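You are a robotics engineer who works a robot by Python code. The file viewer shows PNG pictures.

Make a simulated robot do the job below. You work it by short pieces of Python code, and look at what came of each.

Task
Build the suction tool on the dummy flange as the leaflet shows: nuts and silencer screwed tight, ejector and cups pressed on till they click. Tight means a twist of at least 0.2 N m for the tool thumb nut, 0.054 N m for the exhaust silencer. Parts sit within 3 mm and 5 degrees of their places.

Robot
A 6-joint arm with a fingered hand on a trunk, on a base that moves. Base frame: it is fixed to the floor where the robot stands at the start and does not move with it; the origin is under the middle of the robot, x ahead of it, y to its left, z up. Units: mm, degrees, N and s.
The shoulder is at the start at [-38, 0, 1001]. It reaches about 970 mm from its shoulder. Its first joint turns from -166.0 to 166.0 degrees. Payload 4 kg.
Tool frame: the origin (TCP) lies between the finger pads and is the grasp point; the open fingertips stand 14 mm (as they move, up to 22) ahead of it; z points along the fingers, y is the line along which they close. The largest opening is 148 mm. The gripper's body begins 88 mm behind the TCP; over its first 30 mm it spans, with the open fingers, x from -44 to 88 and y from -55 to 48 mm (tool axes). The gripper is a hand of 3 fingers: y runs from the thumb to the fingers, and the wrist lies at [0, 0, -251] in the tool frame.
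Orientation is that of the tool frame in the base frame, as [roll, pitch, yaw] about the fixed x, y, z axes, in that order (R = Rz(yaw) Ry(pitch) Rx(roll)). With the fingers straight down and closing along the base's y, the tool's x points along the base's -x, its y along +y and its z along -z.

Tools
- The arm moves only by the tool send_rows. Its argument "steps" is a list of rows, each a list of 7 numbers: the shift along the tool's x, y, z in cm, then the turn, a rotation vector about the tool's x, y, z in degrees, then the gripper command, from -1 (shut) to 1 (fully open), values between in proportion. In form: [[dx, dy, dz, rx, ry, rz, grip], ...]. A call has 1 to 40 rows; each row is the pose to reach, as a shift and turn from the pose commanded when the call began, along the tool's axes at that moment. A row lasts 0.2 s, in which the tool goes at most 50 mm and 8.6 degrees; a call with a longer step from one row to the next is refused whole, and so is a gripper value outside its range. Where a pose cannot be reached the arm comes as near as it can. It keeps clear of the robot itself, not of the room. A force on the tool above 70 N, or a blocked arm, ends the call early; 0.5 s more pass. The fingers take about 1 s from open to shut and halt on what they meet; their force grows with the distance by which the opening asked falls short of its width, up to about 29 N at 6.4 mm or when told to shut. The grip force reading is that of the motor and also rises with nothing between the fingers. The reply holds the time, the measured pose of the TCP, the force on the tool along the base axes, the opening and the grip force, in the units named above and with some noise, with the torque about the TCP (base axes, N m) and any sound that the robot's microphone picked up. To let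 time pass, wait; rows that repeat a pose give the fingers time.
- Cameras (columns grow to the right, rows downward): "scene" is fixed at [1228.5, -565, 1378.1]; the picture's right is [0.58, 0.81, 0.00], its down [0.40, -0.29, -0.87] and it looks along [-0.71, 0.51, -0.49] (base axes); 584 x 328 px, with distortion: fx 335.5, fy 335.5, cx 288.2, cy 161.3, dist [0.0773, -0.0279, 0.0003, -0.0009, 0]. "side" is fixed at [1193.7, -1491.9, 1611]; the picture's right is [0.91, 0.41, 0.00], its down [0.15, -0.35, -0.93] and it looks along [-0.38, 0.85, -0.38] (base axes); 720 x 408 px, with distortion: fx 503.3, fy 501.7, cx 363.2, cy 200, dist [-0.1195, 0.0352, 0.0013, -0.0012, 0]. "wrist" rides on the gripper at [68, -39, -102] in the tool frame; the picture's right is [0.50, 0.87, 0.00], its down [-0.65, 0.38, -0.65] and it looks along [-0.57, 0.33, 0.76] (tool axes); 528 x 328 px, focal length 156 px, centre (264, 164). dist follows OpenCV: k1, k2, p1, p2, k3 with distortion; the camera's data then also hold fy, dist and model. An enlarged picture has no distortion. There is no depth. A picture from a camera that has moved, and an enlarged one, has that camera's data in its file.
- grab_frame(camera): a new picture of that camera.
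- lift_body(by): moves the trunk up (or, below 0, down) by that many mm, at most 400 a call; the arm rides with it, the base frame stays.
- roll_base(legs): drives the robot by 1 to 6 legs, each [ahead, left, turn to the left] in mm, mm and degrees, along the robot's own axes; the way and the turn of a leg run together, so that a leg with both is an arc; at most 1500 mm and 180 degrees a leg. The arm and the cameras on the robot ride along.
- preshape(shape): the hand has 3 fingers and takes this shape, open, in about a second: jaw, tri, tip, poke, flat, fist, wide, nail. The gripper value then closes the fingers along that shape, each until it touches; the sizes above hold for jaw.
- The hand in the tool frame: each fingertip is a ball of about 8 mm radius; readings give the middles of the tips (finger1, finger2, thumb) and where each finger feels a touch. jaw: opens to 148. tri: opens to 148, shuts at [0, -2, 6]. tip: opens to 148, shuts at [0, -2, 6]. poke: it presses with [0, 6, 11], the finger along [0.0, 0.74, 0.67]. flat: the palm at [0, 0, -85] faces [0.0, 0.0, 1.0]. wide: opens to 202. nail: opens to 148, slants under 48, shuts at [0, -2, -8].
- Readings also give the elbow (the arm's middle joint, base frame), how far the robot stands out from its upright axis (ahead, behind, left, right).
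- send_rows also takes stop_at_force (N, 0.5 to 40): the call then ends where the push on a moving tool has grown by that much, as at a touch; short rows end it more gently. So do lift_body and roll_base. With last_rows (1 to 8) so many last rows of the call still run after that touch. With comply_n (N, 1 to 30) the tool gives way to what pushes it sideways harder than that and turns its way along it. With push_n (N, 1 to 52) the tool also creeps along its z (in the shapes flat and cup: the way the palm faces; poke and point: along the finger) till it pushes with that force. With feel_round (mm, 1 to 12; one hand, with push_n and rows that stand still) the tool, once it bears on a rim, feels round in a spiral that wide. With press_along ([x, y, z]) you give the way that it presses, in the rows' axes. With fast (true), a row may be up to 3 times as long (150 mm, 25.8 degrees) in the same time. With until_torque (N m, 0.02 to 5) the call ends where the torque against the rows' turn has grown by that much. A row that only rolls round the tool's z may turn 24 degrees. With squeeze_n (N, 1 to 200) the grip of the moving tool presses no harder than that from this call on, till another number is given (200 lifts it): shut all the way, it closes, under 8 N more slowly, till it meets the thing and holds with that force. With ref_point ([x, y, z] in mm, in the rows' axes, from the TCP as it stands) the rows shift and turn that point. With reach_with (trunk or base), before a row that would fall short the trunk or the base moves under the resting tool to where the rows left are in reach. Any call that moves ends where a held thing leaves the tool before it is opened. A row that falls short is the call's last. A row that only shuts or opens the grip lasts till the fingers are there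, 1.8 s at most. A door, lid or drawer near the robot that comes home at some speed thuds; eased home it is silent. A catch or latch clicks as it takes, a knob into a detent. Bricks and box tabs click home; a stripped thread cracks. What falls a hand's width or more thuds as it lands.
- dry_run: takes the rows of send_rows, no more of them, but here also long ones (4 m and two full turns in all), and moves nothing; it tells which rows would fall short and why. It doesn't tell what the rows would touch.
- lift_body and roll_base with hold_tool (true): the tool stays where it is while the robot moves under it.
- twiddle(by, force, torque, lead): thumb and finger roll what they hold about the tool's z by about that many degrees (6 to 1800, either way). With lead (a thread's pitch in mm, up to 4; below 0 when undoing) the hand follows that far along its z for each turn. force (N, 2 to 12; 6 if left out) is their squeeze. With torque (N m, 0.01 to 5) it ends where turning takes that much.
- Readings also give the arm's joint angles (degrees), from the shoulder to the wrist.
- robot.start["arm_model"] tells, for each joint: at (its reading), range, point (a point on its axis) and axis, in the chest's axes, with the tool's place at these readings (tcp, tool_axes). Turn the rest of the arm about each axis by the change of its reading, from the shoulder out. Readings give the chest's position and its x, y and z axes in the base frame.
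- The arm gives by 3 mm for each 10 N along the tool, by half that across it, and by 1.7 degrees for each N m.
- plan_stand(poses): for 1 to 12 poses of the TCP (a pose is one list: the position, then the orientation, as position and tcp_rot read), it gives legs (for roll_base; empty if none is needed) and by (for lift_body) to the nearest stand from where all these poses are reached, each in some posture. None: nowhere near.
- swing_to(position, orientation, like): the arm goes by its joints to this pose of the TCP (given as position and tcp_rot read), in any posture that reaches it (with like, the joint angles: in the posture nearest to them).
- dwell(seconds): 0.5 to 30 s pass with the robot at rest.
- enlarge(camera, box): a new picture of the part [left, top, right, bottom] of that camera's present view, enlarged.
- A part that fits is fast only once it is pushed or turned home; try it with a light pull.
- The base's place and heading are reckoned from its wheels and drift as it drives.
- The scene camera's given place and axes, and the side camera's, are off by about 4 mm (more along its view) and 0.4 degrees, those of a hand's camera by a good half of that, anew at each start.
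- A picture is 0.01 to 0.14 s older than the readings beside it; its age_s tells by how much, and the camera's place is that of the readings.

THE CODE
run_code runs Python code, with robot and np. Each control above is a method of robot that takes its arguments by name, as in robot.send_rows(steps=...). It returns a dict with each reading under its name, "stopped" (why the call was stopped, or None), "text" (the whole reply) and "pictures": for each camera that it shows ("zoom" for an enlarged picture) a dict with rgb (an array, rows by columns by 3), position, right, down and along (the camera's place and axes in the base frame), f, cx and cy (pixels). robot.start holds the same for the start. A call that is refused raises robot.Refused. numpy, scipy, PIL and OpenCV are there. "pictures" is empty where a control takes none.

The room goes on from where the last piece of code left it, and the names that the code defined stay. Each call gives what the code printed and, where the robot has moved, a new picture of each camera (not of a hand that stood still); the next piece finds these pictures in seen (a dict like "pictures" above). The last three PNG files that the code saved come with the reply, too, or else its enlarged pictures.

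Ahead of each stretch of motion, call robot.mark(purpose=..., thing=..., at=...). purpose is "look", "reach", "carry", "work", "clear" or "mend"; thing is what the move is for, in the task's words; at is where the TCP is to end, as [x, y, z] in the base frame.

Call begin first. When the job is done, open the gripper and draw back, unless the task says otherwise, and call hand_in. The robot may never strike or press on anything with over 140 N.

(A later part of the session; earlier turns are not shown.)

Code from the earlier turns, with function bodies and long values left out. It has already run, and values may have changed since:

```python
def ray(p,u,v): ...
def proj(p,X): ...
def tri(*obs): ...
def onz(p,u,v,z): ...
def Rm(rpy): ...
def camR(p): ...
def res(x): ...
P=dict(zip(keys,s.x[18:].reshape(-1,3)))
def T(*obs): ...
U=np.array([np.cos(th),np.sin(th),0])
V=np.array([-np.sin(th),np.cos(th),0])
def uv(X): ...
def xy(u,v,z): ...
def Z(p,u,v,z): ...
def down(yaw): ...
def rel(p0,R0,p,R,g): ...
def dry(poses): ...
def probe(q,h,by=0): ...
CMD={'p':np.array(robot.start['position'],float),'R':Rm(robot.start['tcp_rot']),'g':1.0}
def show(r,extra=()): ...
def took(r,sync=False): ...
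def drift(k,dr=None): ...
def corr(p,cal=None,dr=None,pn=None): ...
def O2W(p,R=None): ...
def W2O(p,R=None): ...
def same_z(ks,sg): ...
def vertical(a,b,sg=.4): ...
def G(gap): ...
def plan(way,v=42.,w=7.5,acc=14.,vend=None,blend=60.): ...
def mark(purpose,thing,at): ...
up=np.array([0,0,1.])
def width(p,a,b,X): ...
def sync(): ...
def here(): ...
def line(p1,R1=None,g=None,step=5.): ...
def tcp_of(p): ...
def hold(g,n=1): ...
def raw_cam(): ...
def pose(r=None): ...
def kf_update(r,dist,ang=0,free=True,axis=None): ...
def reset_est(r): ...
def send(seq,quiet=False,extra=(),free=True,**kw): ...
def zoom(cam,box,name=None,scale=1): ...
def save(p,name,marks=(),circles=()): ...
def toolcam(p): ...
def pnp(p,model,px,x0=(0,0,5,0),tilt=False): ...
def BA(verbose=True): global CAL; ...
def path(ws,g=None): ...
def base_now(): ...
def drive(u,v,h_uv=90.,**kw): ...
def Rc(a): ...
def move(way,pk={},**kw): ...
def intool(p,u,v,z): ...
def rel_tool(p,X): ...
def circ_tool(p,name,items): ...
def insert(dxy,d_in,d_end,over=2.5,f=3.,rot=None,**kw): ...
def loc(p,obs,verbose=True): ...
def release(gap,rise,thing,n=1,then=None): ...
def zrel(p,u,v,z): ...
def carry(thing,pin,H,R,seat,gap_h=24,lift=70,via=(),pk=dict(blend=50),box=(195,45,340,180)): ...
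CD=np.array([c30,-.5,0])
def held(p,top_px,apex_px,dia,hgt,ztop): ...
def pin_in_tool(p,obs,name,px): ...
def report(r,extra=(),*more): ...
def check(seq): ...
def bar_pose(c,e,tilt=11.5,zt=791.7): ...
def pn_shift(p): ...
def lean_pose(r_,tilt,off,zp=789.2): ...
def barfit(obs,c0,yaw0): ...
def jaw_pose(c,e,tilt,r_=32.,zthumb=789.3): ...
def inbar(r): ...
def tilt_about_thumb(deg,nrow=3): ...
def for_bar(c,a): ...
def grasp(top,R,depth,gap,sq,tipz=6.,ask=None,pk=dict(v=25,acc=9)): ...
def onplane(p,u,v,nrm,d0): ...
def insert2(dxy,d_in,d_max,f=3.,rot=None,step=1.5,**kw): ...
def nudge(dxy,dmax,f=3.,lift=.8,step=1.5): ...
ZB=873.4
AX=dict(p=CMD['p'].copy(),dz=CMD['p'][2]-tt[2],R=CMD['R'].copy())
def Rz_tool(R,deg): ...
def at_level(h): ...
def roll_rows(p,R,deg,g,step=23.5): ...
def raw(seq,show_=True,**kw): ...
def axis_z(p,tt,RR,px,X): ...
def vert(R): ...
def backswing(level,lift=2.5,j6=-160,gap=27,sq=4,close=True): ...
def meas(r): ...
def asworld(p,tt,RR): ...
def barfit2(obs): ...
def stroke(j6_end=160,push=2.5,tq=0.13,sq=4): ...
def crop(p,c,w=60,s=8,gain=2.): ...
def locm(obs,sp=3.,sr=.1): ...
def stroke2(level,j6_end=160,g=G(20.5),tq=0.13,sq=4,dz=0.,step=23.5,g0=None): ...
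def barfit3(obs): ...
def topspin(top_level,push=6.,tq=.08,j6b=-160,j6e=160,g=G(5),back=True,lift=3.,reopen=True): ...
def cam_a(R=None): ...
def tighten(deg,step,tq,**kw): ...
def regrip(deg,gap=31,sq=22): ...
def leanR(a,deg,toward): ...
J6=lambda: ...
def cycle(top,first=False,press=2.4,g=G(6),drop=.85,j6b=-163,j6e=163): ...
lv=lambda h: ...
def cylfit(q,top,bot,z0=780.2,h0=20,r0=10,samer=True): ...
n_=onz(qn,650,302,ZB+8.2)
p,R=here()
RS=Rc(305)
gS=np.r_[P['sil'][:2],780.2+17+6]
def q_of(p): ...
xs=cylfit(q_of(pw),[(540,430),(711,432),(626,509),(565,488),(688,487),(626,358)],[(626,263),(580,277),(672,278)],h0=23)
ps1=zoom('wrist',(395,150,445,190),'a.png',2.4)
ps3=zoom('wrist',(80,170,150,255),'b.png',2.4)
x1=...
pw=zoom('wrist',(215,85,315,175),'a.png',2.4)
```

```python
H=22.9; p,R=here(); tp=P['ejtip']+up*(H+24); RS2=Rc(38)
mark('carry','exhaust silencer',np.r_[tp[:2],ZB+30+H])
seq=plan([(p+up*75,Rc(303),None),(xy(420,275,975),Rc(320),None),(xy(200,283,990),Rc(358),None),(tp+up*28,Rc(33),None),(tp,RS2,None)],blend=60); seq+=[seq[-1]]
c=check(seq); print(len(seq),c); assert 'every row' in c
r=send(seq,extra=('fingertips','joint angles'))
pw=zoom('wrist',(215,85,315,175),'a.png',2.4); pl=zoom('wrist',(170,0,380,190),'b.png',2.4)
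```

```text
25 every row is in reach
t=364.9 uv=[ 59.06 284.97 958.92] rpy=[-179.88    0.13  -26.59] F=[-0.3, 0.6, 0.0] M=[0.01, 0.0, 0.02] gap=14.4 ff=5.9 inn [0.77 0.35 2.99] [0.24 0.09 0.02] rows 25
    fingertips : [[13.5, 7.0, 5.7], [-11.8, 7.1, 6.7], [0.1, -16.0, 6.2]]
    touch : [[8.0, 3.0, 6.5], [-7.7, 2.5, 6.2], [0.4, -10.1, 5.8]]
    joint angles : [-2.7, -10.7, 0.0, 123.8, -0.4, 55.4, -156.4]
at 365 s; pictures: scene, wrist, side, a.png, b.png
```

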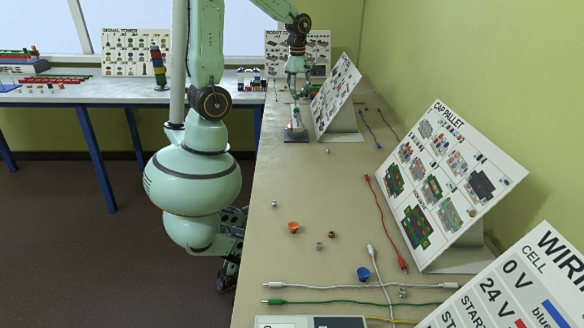

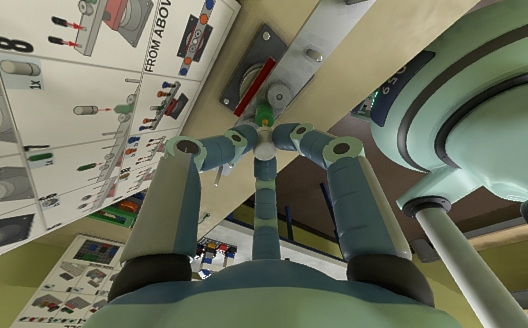

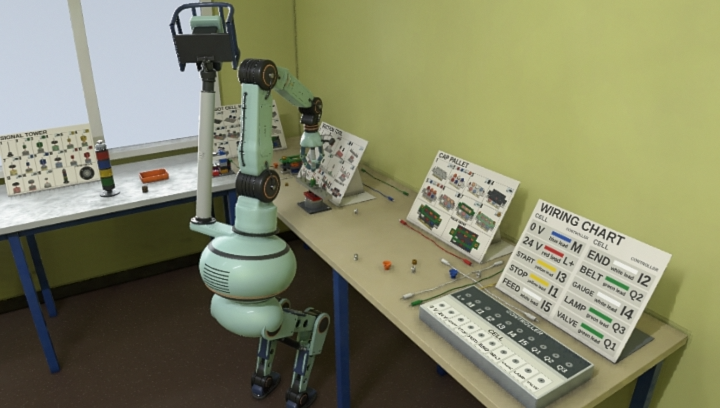

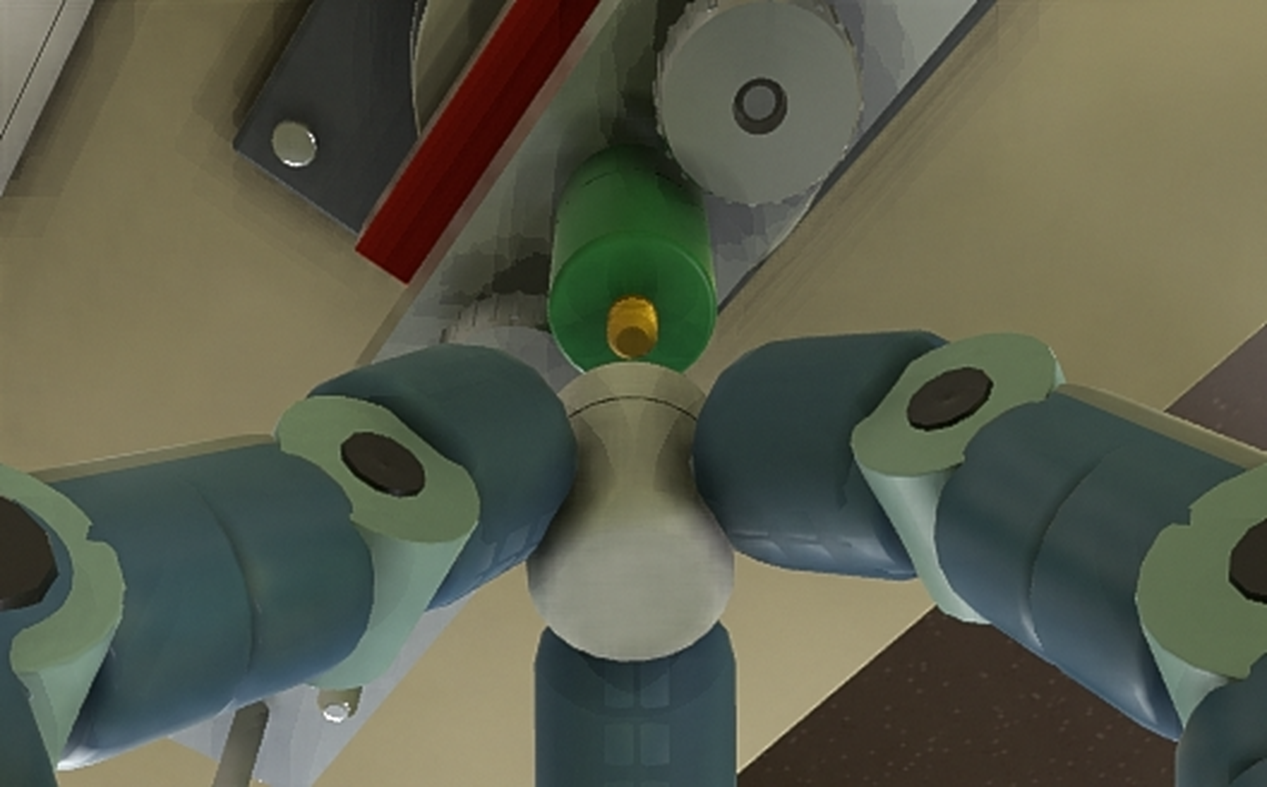

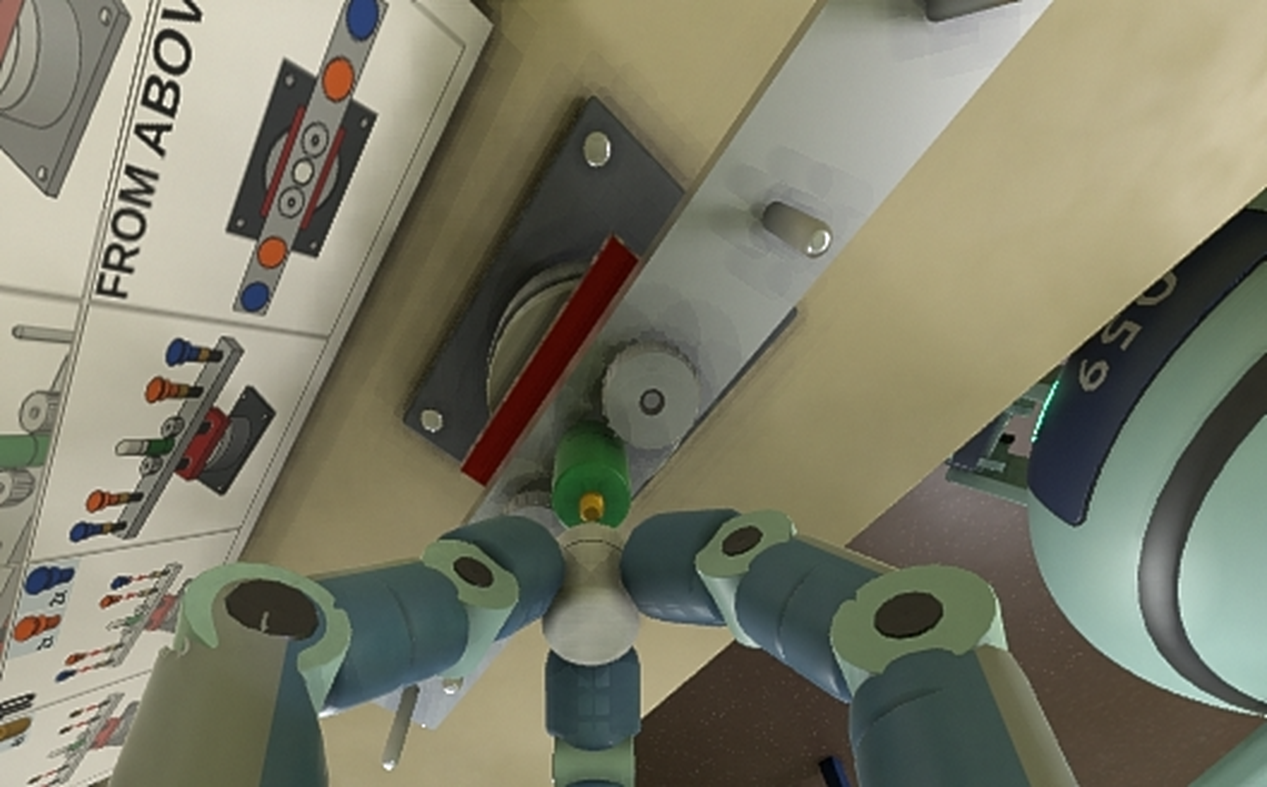

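```python
t,R=locm([(pl,{'boltFR':(597,149),'boltFL':(431,420)}),(pw,{'studRtop':(760,99),'boltFL':(294,144)})],sr=np.array([.15,.15,.4]))
qn=asworld(pw,t,R); ql=asworld(pl,t,R); n_=onz(qn,632,341,ZB+36.8); print('tip',uv(n_),axis_z(pw,t,R,(632,341),P['nip']),'s2',uv(onz(ql,818,241,ZB+38.1)),'s3',uv(onz(qn,336,712,ZB+38.1)),'s4',uv(onz(ql,388,764,ZB+38.1)))
a=R.T@(n_-t); print('pin',a)
tt,bb=held(pw,(631,575),(632,362),18.8,23.9,-1.)
```

```text
loc [ 59.1  285.42 960.86] true-est [0.28 0.34 1.94] rot [ 0.   -0.06  0.27] res [ 0.5  0.2  0.2  0.4  0.   0.  -0.5 -0.3]
tip [ 57.62 284.81 910.2 ] (np.float64(911.6620255555861), np.float64(0.9492270742965132)) s2 [129.84 285.81 911.5 ] s3 [-15.33 283.28 911.5 ] s4 [-59.1  283.32 911.5 ]
pin [-1.49  0.4  50.66]
held top [ 1.11 -1.61 -1.  ] bottom [ 0.42 -0.95 22.9 ]
at 365 s; pictures: none, as the robot has not moved
```

```python
for z in (48,49,50,51):
    print(z,intool(pw,632,341,z),'top face',intool(pw,633,308,z+7),np.linalg.norm(intool(pw,549,305,z+7)-intool(pw,717,305,z+7)).round(2),'studR->',np.linalg.norm((intool(pw,760,99,z+24.35)-intool(pw,632,341,z))[:2]).round(2))
```

```text
48 [-0.34 -0.29 48.  ] top face [ 0.45 -0.55 55.  ] 20.33 studR-> 25.14
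49 [-0.77 -0.03 49.  ] top face [ 0.04 -0.3  56.  ] 20.46 studR-> 25.34
50 [-1.2   0.23 50.  ] top face [-0.37 -0.06 57.  ] 20.59 studR-> 25.54
51 [-1.64  0.49 51.  ] top face [-0.78  0.19 58.  ] 20.72 studR-> 25.74
at 365 s; pictures: none, as the robot has not moved
```

```python
r=insert2((-0.4,0.5),25,34,f=2.5,rot=vert(CMD['R']),step=1.2)
pw=zoom('wrist',(215,85,315,175),'a.png',2.4)
ps=zoom('side',(300,170,330,200),'b.png',1.6); ps2=zoom('scene',(283,95,313,130),'c.png',2.)
```

```text
t=367.3 uv=[ 58.84 284.62 934.32] rpy=[-179.96   -0.1   -26.68] F=[-0.3, 0.4, -0.4] M=[0.03, 0.02, 0.0] gap=14.4 ff=7.1 inn [0.52 0.28 8.7 ] [-0.01 -0.24 -0.22]
    STOP stopped in row 10: the force on the tool changed by as much as was asked; the commanded po
    fingertips : [[13.2, 7.2, 6.1], [-13.2, 6.2, 5.6], [0.1, -16.0, 6.2]]
    touch : [[7.3, 2.8, 5.6], [-8.5, 2.6, 6.2], [0.0, -9.8, 6.2]]
    went down 24.6 tip of pin at 25
at 367 s; pictures: scene, wrist, side, a.png, b.png, c.png
```

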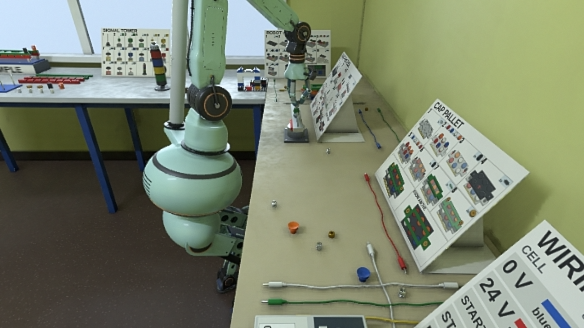

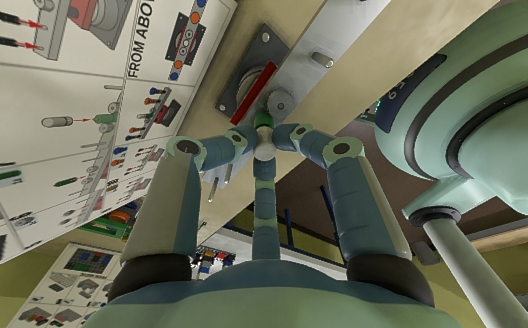

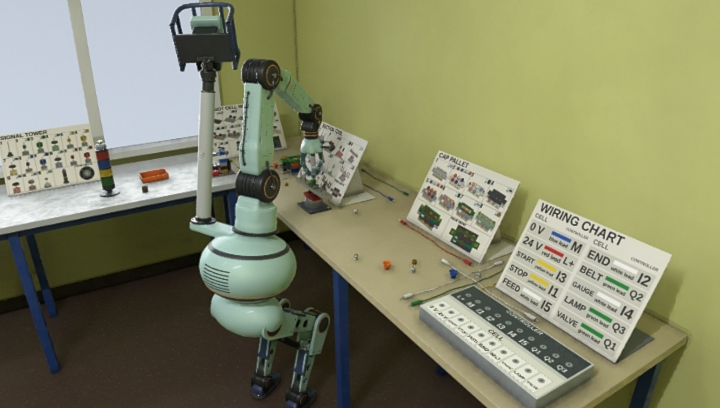

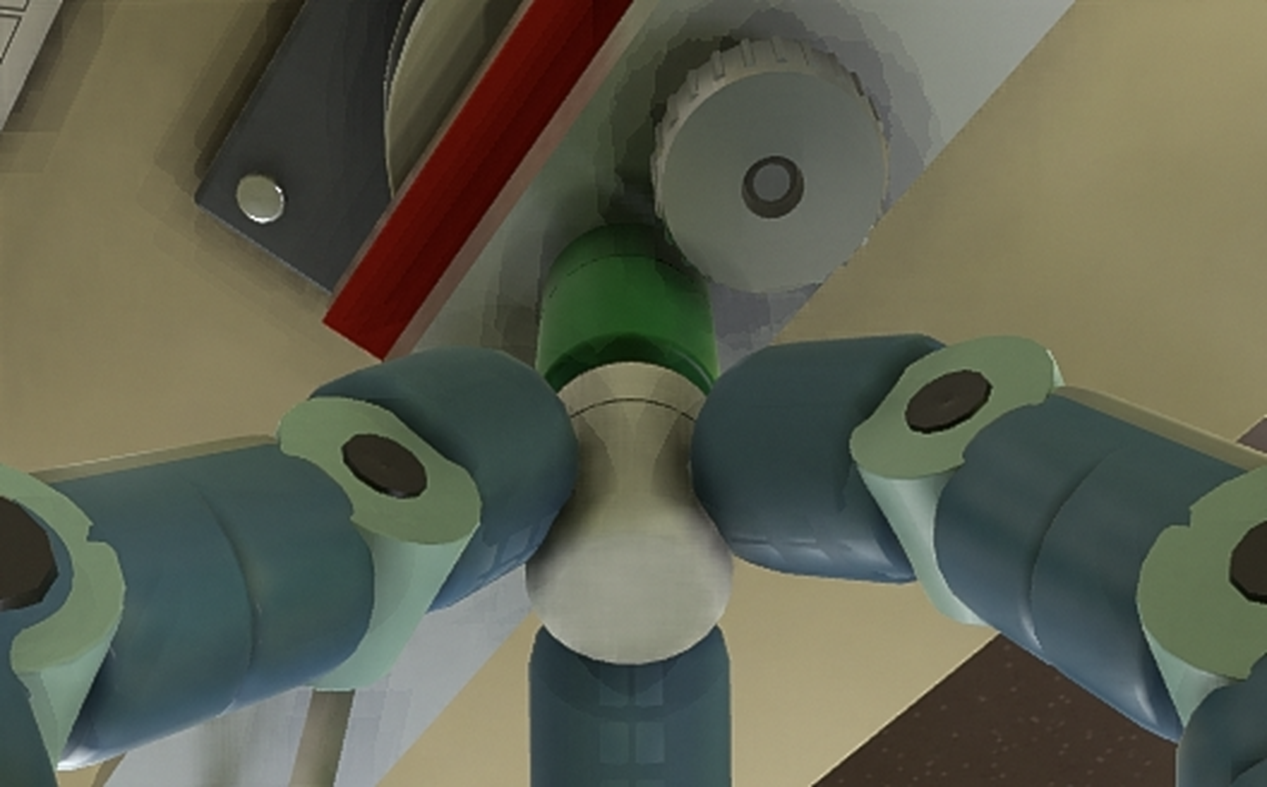

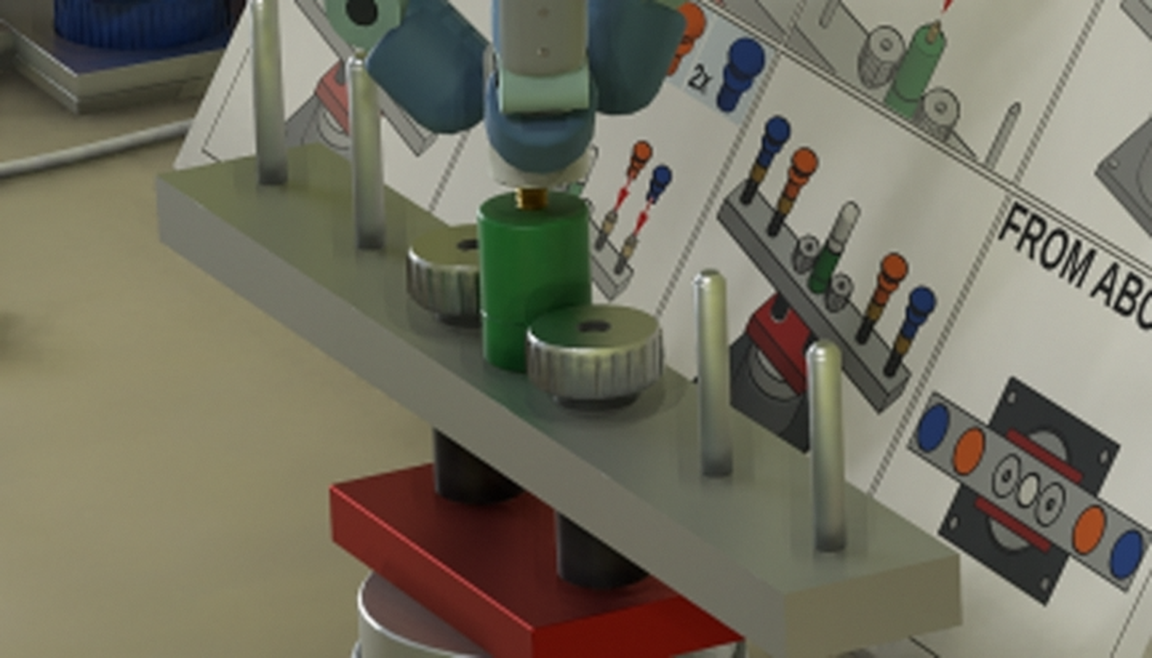

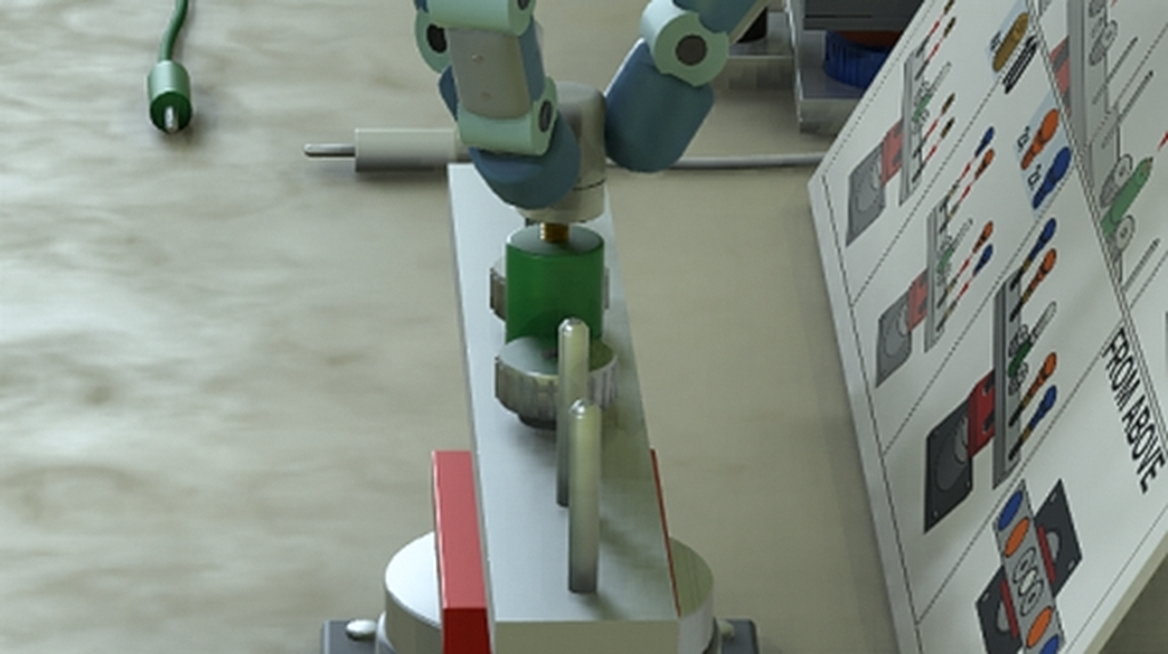

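```python
ps=zoom('side',(309,175,319,183),'b.png',1.6); ps2=zoom('scene',(291,101,303,112),'c.png',1.6)
for z in (29.5,30.5,31.5): print(z,intool(pw,627.5,333,z)-CD*10.15)
print(intool(pw,630,362,22.9)-CD*9.4, CD)
```

```text
29.5 [-0.6  -0.85 29.5 ]
30.5 [-1.02 -0.6  30.5 ]
31.5 [-1.45 -0.34 31.5 ]
[ 0.32 -1.12 22.9 ] [ 0.87 -0.5   0.  ]
at 367 s; pictures: b.png, c.png
```

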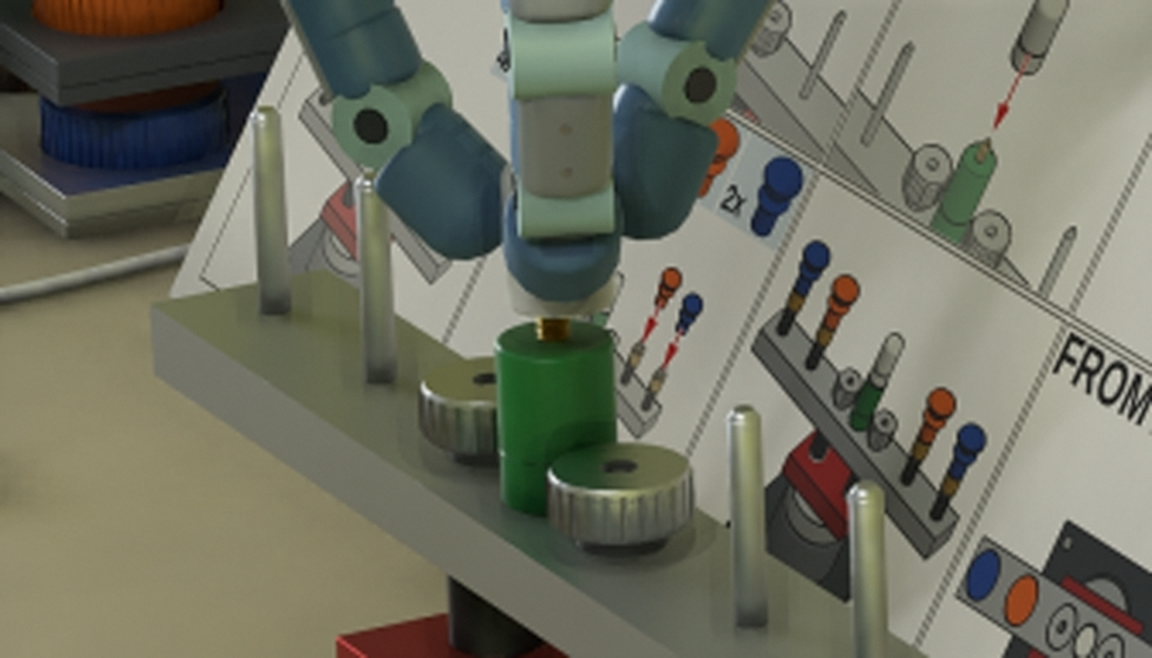

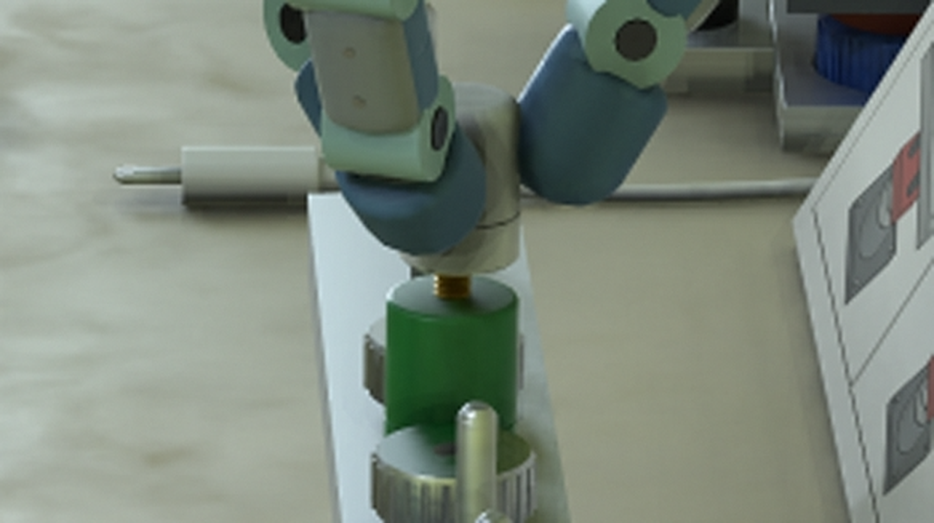

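```python
d=here()[1].T@(-.7*U-1.05*V); print(d)
z0=CMD['p'][2]; r=nudge(d[:2],8,2.5); print(z0-CMD['p'][2])
ps=zoom('side',(309,175,319,183),'b.png',1.6); ps2=zoom('scene',(291,101,303,112),'c.png',1.6)
```

```text
[-0.84  0.94 -0.  ]
t=369.0 uv=[ 58.36 283.52 932.85] rpy=[-179.94   -0.14  -26.73] F=[-0.7, 1.2, -0.6] M=[-0.02, -0.03, 0.01] gap=15.4 ff=7.9 inn [ 0.51 -0.58  6.34] [-0.02 -0.14 -0.13]
    STOP stopped in row 6: the force on the tool changed by as much as was asked; the commanded pos
    fingertips : [[13.0, 5.5, 5.5], [-13.2, 6.2, 5.6], [-0.3, -15.0, 6.0]]
    touch : [[7.1, 3.0, 4.5], [-7.7, 2.8, 5.5], [0.0, -10.2, 5.8]]
    went down 1.5
1.464392250335436
at 369 s; pictures: scene, wrist, side, b.png, c.png
```

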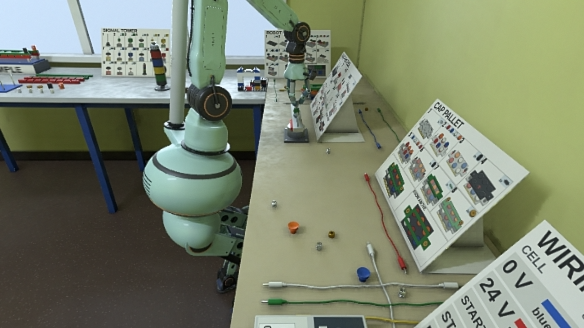

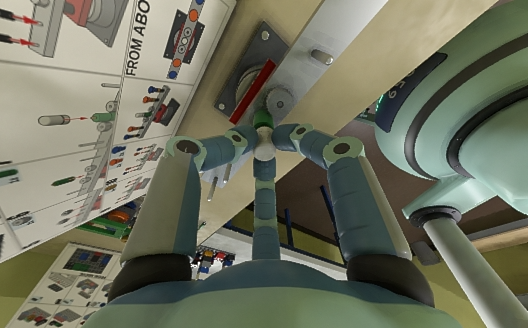

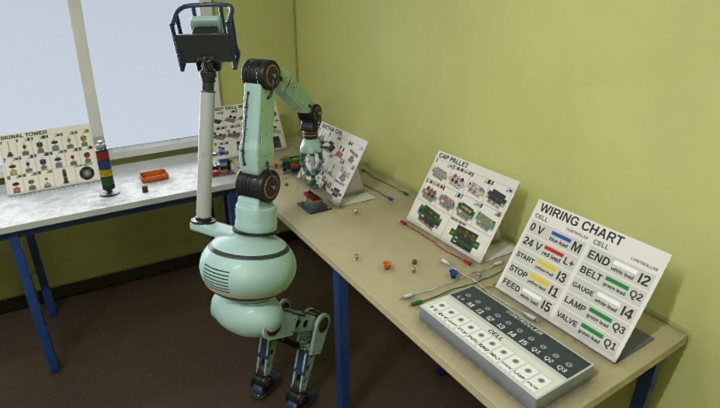

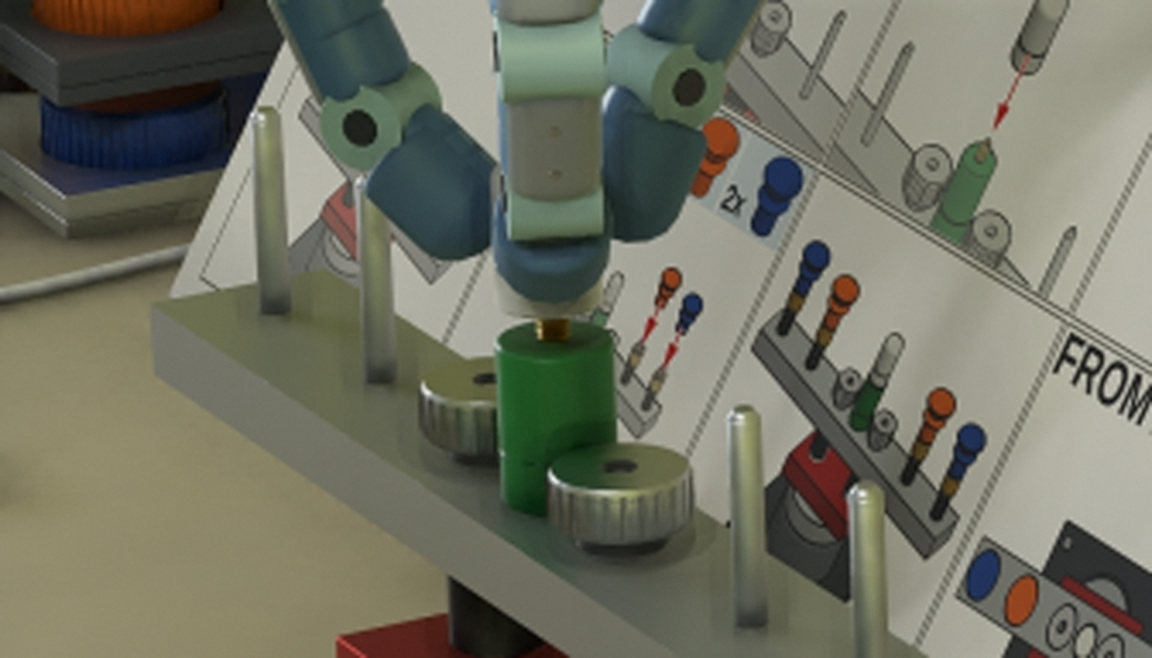

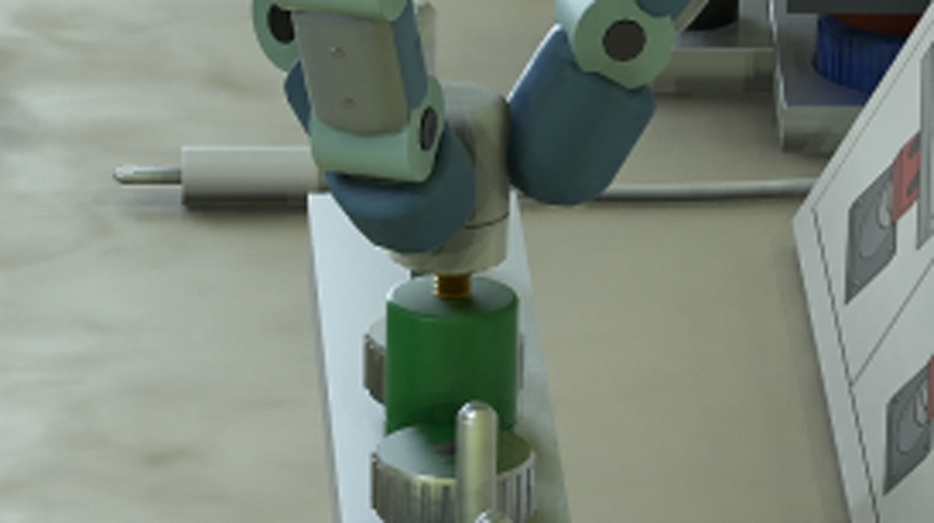

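```python
mark('work','exhaust silencer',here()[0]-up*4)
R=vert(CMD['R']); p=CMD['p']+W2O(xy(.2,.5,0))-W2O(xy(0,0,0)); AX['p']=p.copy()
def sstroke(p,R,push=3.,tq=.05,j6e=162,pre=()):
    seq=list(pre)+roll_rows(p,R,j6e-J6(),-1.)
    r=raw(seq,until_torque=tq,push_n=push); m=meas(r)[0]
    print('   meas-AX',m-AX['p'],r['fingertips'])
    CMD['p']=m if r['stopped'] else np.r_[CMD['p'][:2],m[2]-.3*r['ft_force'][2]]
    return r
r=sstroke(p,R)
ps=zoom('side',(309,175,319,183),'b.png',1.6); ps2=zoom('scene',(291,101,303,112),'c.png',1.6)
```

```text
t=372.4 z=929.1 j6=161.5 F=[1.6, 2.0, 3.1] M=[-0.02, -0.01, 0.03] gap=15.0 ff=8.2  {'touch': [[8.6, 3.4, 6.2], [-8.5, 3.8, 6.5], [-0.1, -10.4, 6.0]]}
   meas-AX [-0.19  0.11 -3.68] [[12.7, 6.0, 6.2], [-11.6, 7.6, 6.0], [0.7, -15.5, 5.4]]
at 372 s; pictures: scene, wrist, side, b.png, c.png
```

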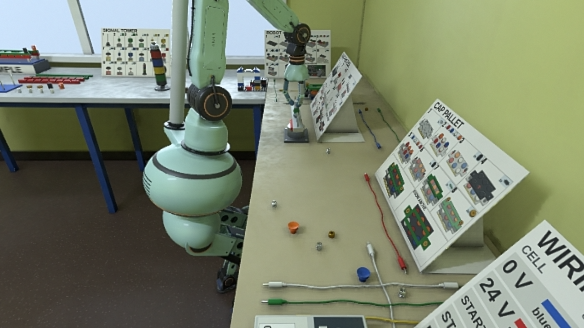

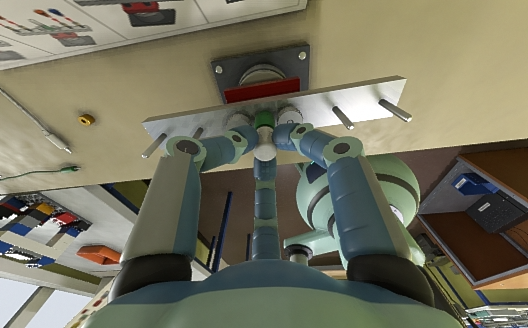

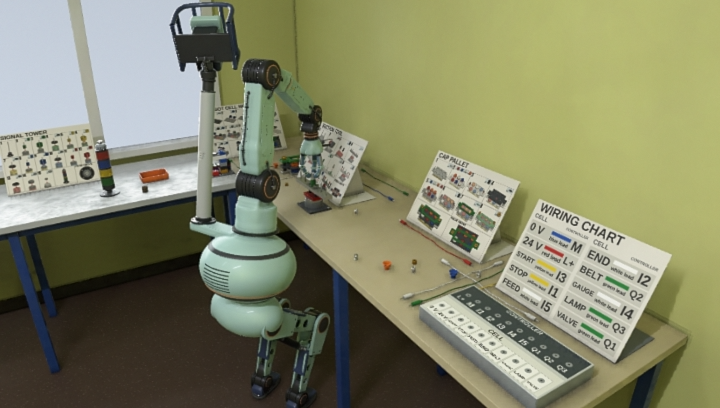

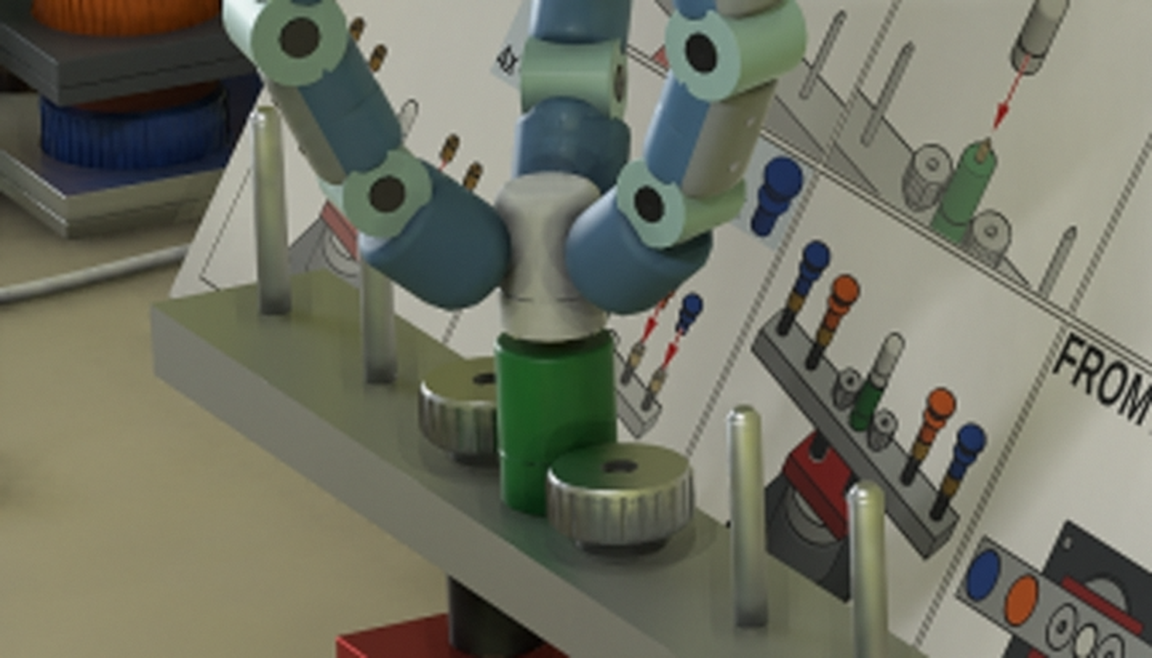

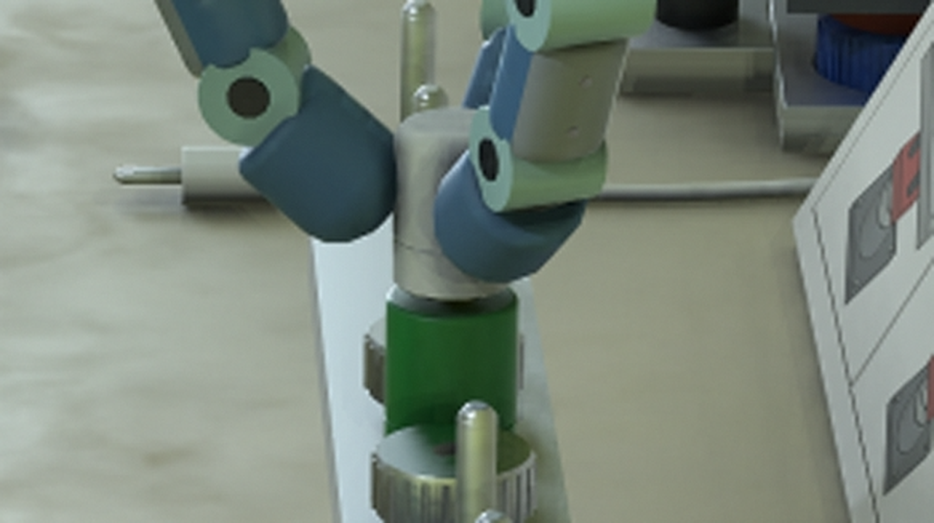

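```python
def sback(z,j6b=-162,gap=23,sq=8):
    R=vert(CMD['R']); p=np.r_[AX['p'][:2],z]
    rr=roll_rows(p,R,j6b-J6(),G(gap)); Re=rr[-1][1]
    r=raw([(CMD['p'].copy(),R,G(gap))]+rr+[(p,Re,-1.)]*2,squeeze_n=sq)
    if r['stopped']: CMD['p']=meas(r)[0]
    return r
AX['p']=AX['p']+np.array([.2,.25,0]); zz=928.6
for k in range(2):
    r=sback(zz-.8*k)
    if r['stopped']: break
    r=sstroke(CMD['p'].copy(),CMD['R'].copy(),push=2.,tq=.045)
    ps2=zoom('scene',(291,101,303,112),'bc'[k]+'.png',1.6)
    if r['stopped']: break
```

```text
t=377.4 z=928.0 j6=-162.1 F=[-0.4, 1.0, 0.3] M=[0.03, 0.0, 0.01] gap=14.4 ff=5.4  {'mean force': [-0.57, -0.21, 0.8], 'touch': [[7.2, 4.3, 6.1], [-8.1, 4.4, 7.3], [0.1, -10.1, 5.9]]}
t=380.9 z=926.2 j6=161.6 F=[0.2, 1.2, 2.2] M=[0.01, 0.02, 0.02] gap=14.2 ff=8.0  {'touch': [[7.5, 3.7, 6.2], [-8.1, 3.8, 6.0], [0.1, -11.0, 6.4]]}
   meas-AX [ 0.21  0.11 -6.49] [[11.7, 6.2, 4.5], [-12.0, 7.5, 6.5], [-0.2, -15.9, 5.6]]
Traceback (most recent call last):
  File "code164", line 9, in <module>
    r=sback(zz-.8*k)
  File "code164", line 4, in sback
    r=raw([(CMD['p'].copy(),R,G(gap))]+rr+[(p,Re,-1.)]*2,squeeze_n=sq)
  File "code82", line 3, in raw
    r=robot.send_rows(steps=[[float(x) for x in rel(CMD['p'],CMD['R'],*q)] for q in seq],**kw); took(r)
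Refused: row 2 steps farther than a row can; nothing moved
at 381 s; pictures: scene, wrist, side, b.png
```

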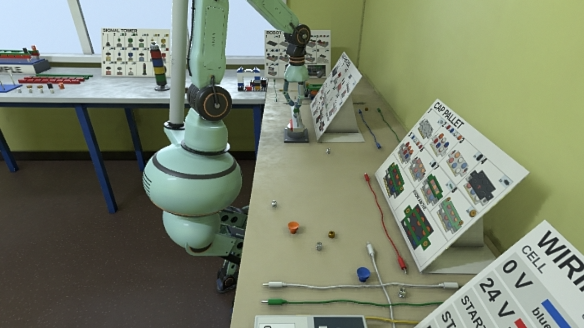

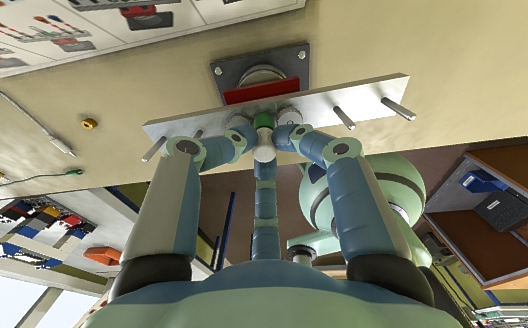

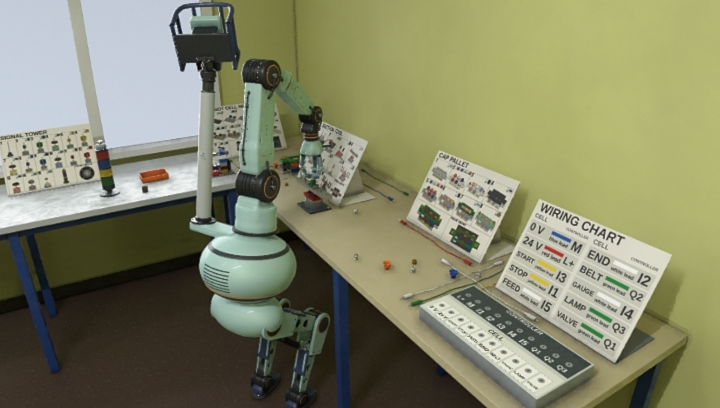

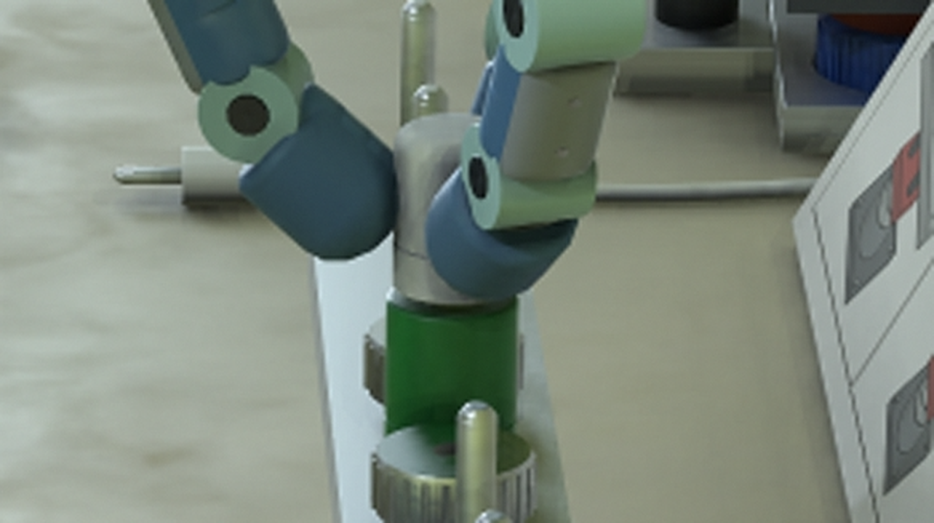

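```python
def sback(z,j6b=-162,gap=23,sq=8):
    R=vert(CMD['R']); p=np.r_[AX['p'][:2],z]; R1=Rz_tool(R,-6)
    rr=roll_rows(p,R1,j6b-J6()+6,G(gap)); Re=rr[-1][1]
    r=raw([(CMD['p'].copy(),R,G(gap)),(p,R1,G(gap))]+rr+[(p,Re,-1.)]*2,squeeze_n=sq)
    if r['stopped']: CMD['p']=meas(r)[0]
    return r
for k in range(2):
    r=sback(927.8-.8*k)
    if r['stopped']: break
    r=sstroke(CMD['p'].copy(),CMD['R'].copy(),push=1.5,tq=.045)
    ps2=zoom('scene',(291,101,303,112),'bc'[k]+'.png',1.6)
    if r['stopped']: break
```

```text
t=386.4 z=926.8 j6=-162.3 F=[0.6, 1.0, -0.3] M=[0.05, 0.0, 0.05] gap=14.4 ff=5.8  {'mean force': [-0.22, 0.82, -0.08], 'touch': [[7.1, 3.7, 5.4], [-8.5, 3.9, 6.1], [0.1, -9.8, 5.9]]}
t=389.9 z=927.1 j6=162.3 F=[-0.7, 0.0, 1.8] M=[0.02, 0.01, 0.0] gap=14.1 ff=5.5  {'touch': [[7.8, 3.7, 5.0], [-8.3, 3.6, 5.5], [-0.2, -9.8, 7.5]]}
   meas-AX [ 0.52  0.2  -6.19] [[11.7, 6.2, 4.5], [-13.0, 6.9, 6.3], [0.2, -15.9, 5.9]]
t=395.5 z=927.0 j6=-161.4 F=[0.2, 1.2, -0.3] M=[-0.01, 0.0, 0.02] gap=13.7 ff=8.0  {'mean force': [0.18, 0.6, 0.25], 'touch': [[7.1, 4.0, 6.3], [-7.5, 4.0, 6.1], [-0.6, -10.1, 6.7]]}
t=398.7 z=926.2 j6=101.2 F=[2.9, 7.2, 1.0] M=[0.01, -0.03, 0.05] gap=13.1 ff=8.1 stopped in row 14: the torque grew by the amount asked; the commanded pose is now the measured one {'touch': [[6.8, 2.1, 5.5], [-7.9, 7.4, 5.4], [-0.9, -9.5, 5.2]]}
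   meas-AX [ 0.79  2.52 -7.12] [[12.4, 2.7, 5.4], [-11.5, 9.7, 5.3], [0.0, -14.3, 5.7]]
at 399 s; pictures: scene, wrist, side, b.png, c.png
```

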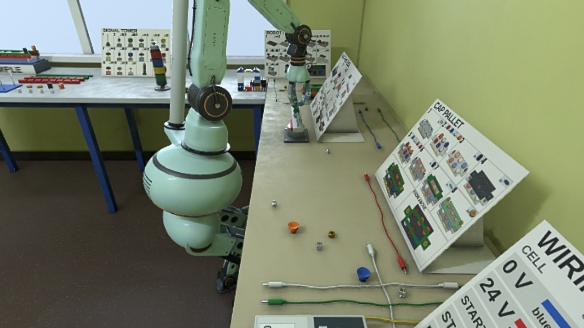

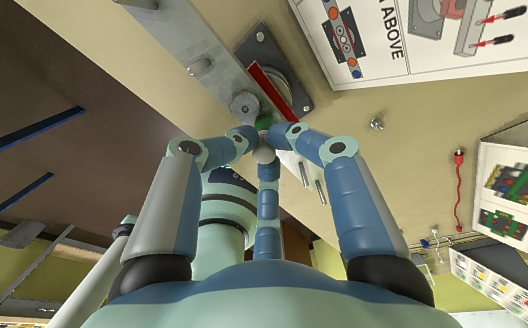

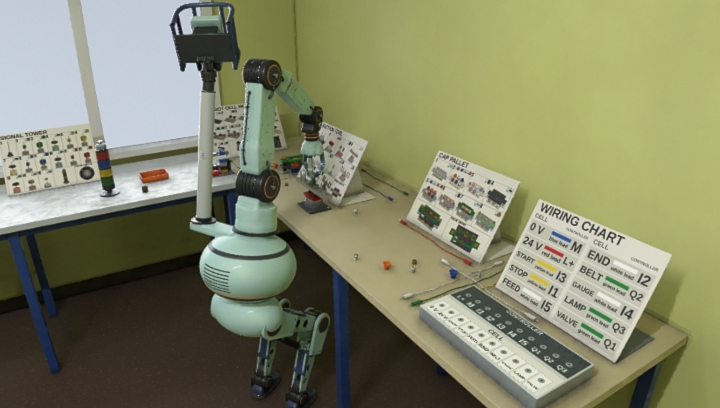

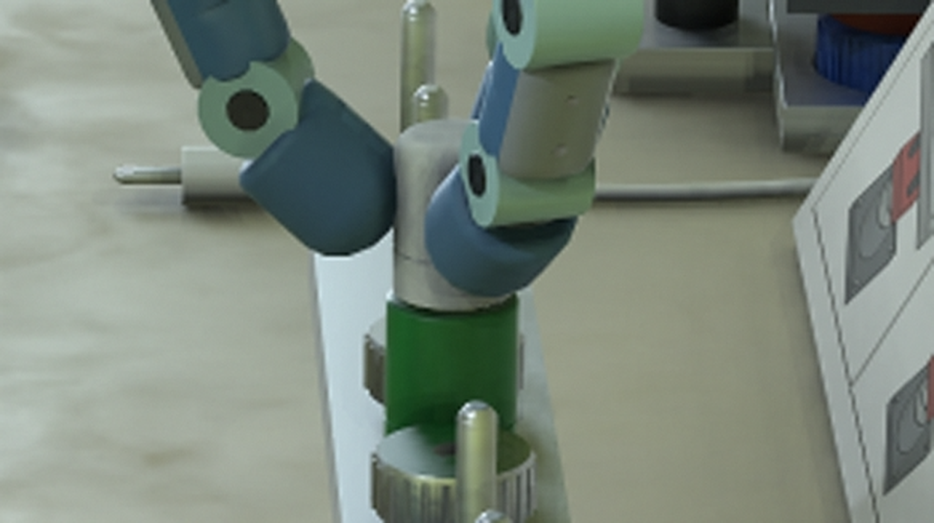

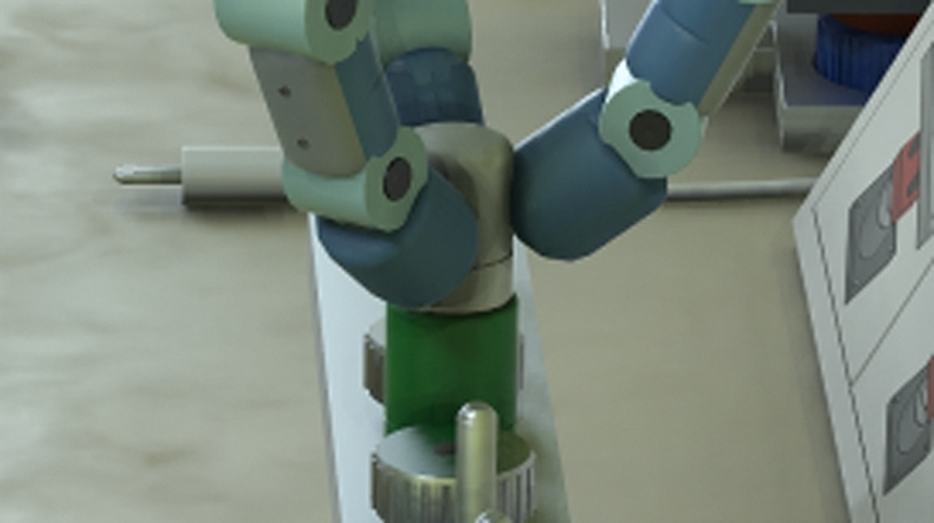

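```python
R=vert(CMD['R']); p=np.r_[AX['p'][:2]+[.1,.1],926.5]; R1=Rz_tool(R,-8)
r=raw([(CMD['p'].copy(),R,G(23)),(p,R1,G(23)),(p,R1,G(23)),(p,R1,-1.),(p,R1,-1.),(p,R1,-1.)],squeeze_n=12); print(r['fingertips'],meas(r)[0]-p)
if r['stopped']: CMD['p']=meas(r)[0]
else:
    r=tighten(60,2.,.072); print(r['text'].split('stops so far')[1])
ps2=zoom('scene',(291,101,303,112),'c.png',1.6)
pw=zoom('wrist',(215,85,315,175),'a.png',2.4)
```

```text
t=402.8 z=926.3 j6=93.5 F=[-1.6, 0.1, -0.4] M=[-0.01, 0.06, -0.01] gap=11.7 ff=10.0  {'mean force': [-0.27, 0.1, 0.43], 'touch': [[10.9, 6.2, 6.3], [-4.7, 5.0, 6.1], [1.0, -8.4, 6.3]]}
[[15.3, 9.1, 5.6], [-11.0, 6.1, 5.6], [-0.7, -13.1, 5.9]] [-2.08 -3.03 -0.69]
t=405.3 z=926.6 j6=104.5 F=[-0.9, -0.3, 0.8] M=[0.04, -0.04, 0.08] gap=11.3 ff=11.7 stopped in row 7: the torque grew by the amount asked; the commanded pose is now the measured one {'touch': [[10.8, 6.0, 6.1], [-4.3, 4.9, 6.1], [0.8, -8.5, 6.5]]}
[[15.3, 9.1, 5.6], [-9.7, 6.7, 5.2], [-0.7, -13.1, 5.9]] 137.55060069523768
: 1
stopped in row 7: the torque grew by the amount asked; the commanded pose is now the measured one
at 405 s; pictures: scene, wrist, side, c.png, a.png
```

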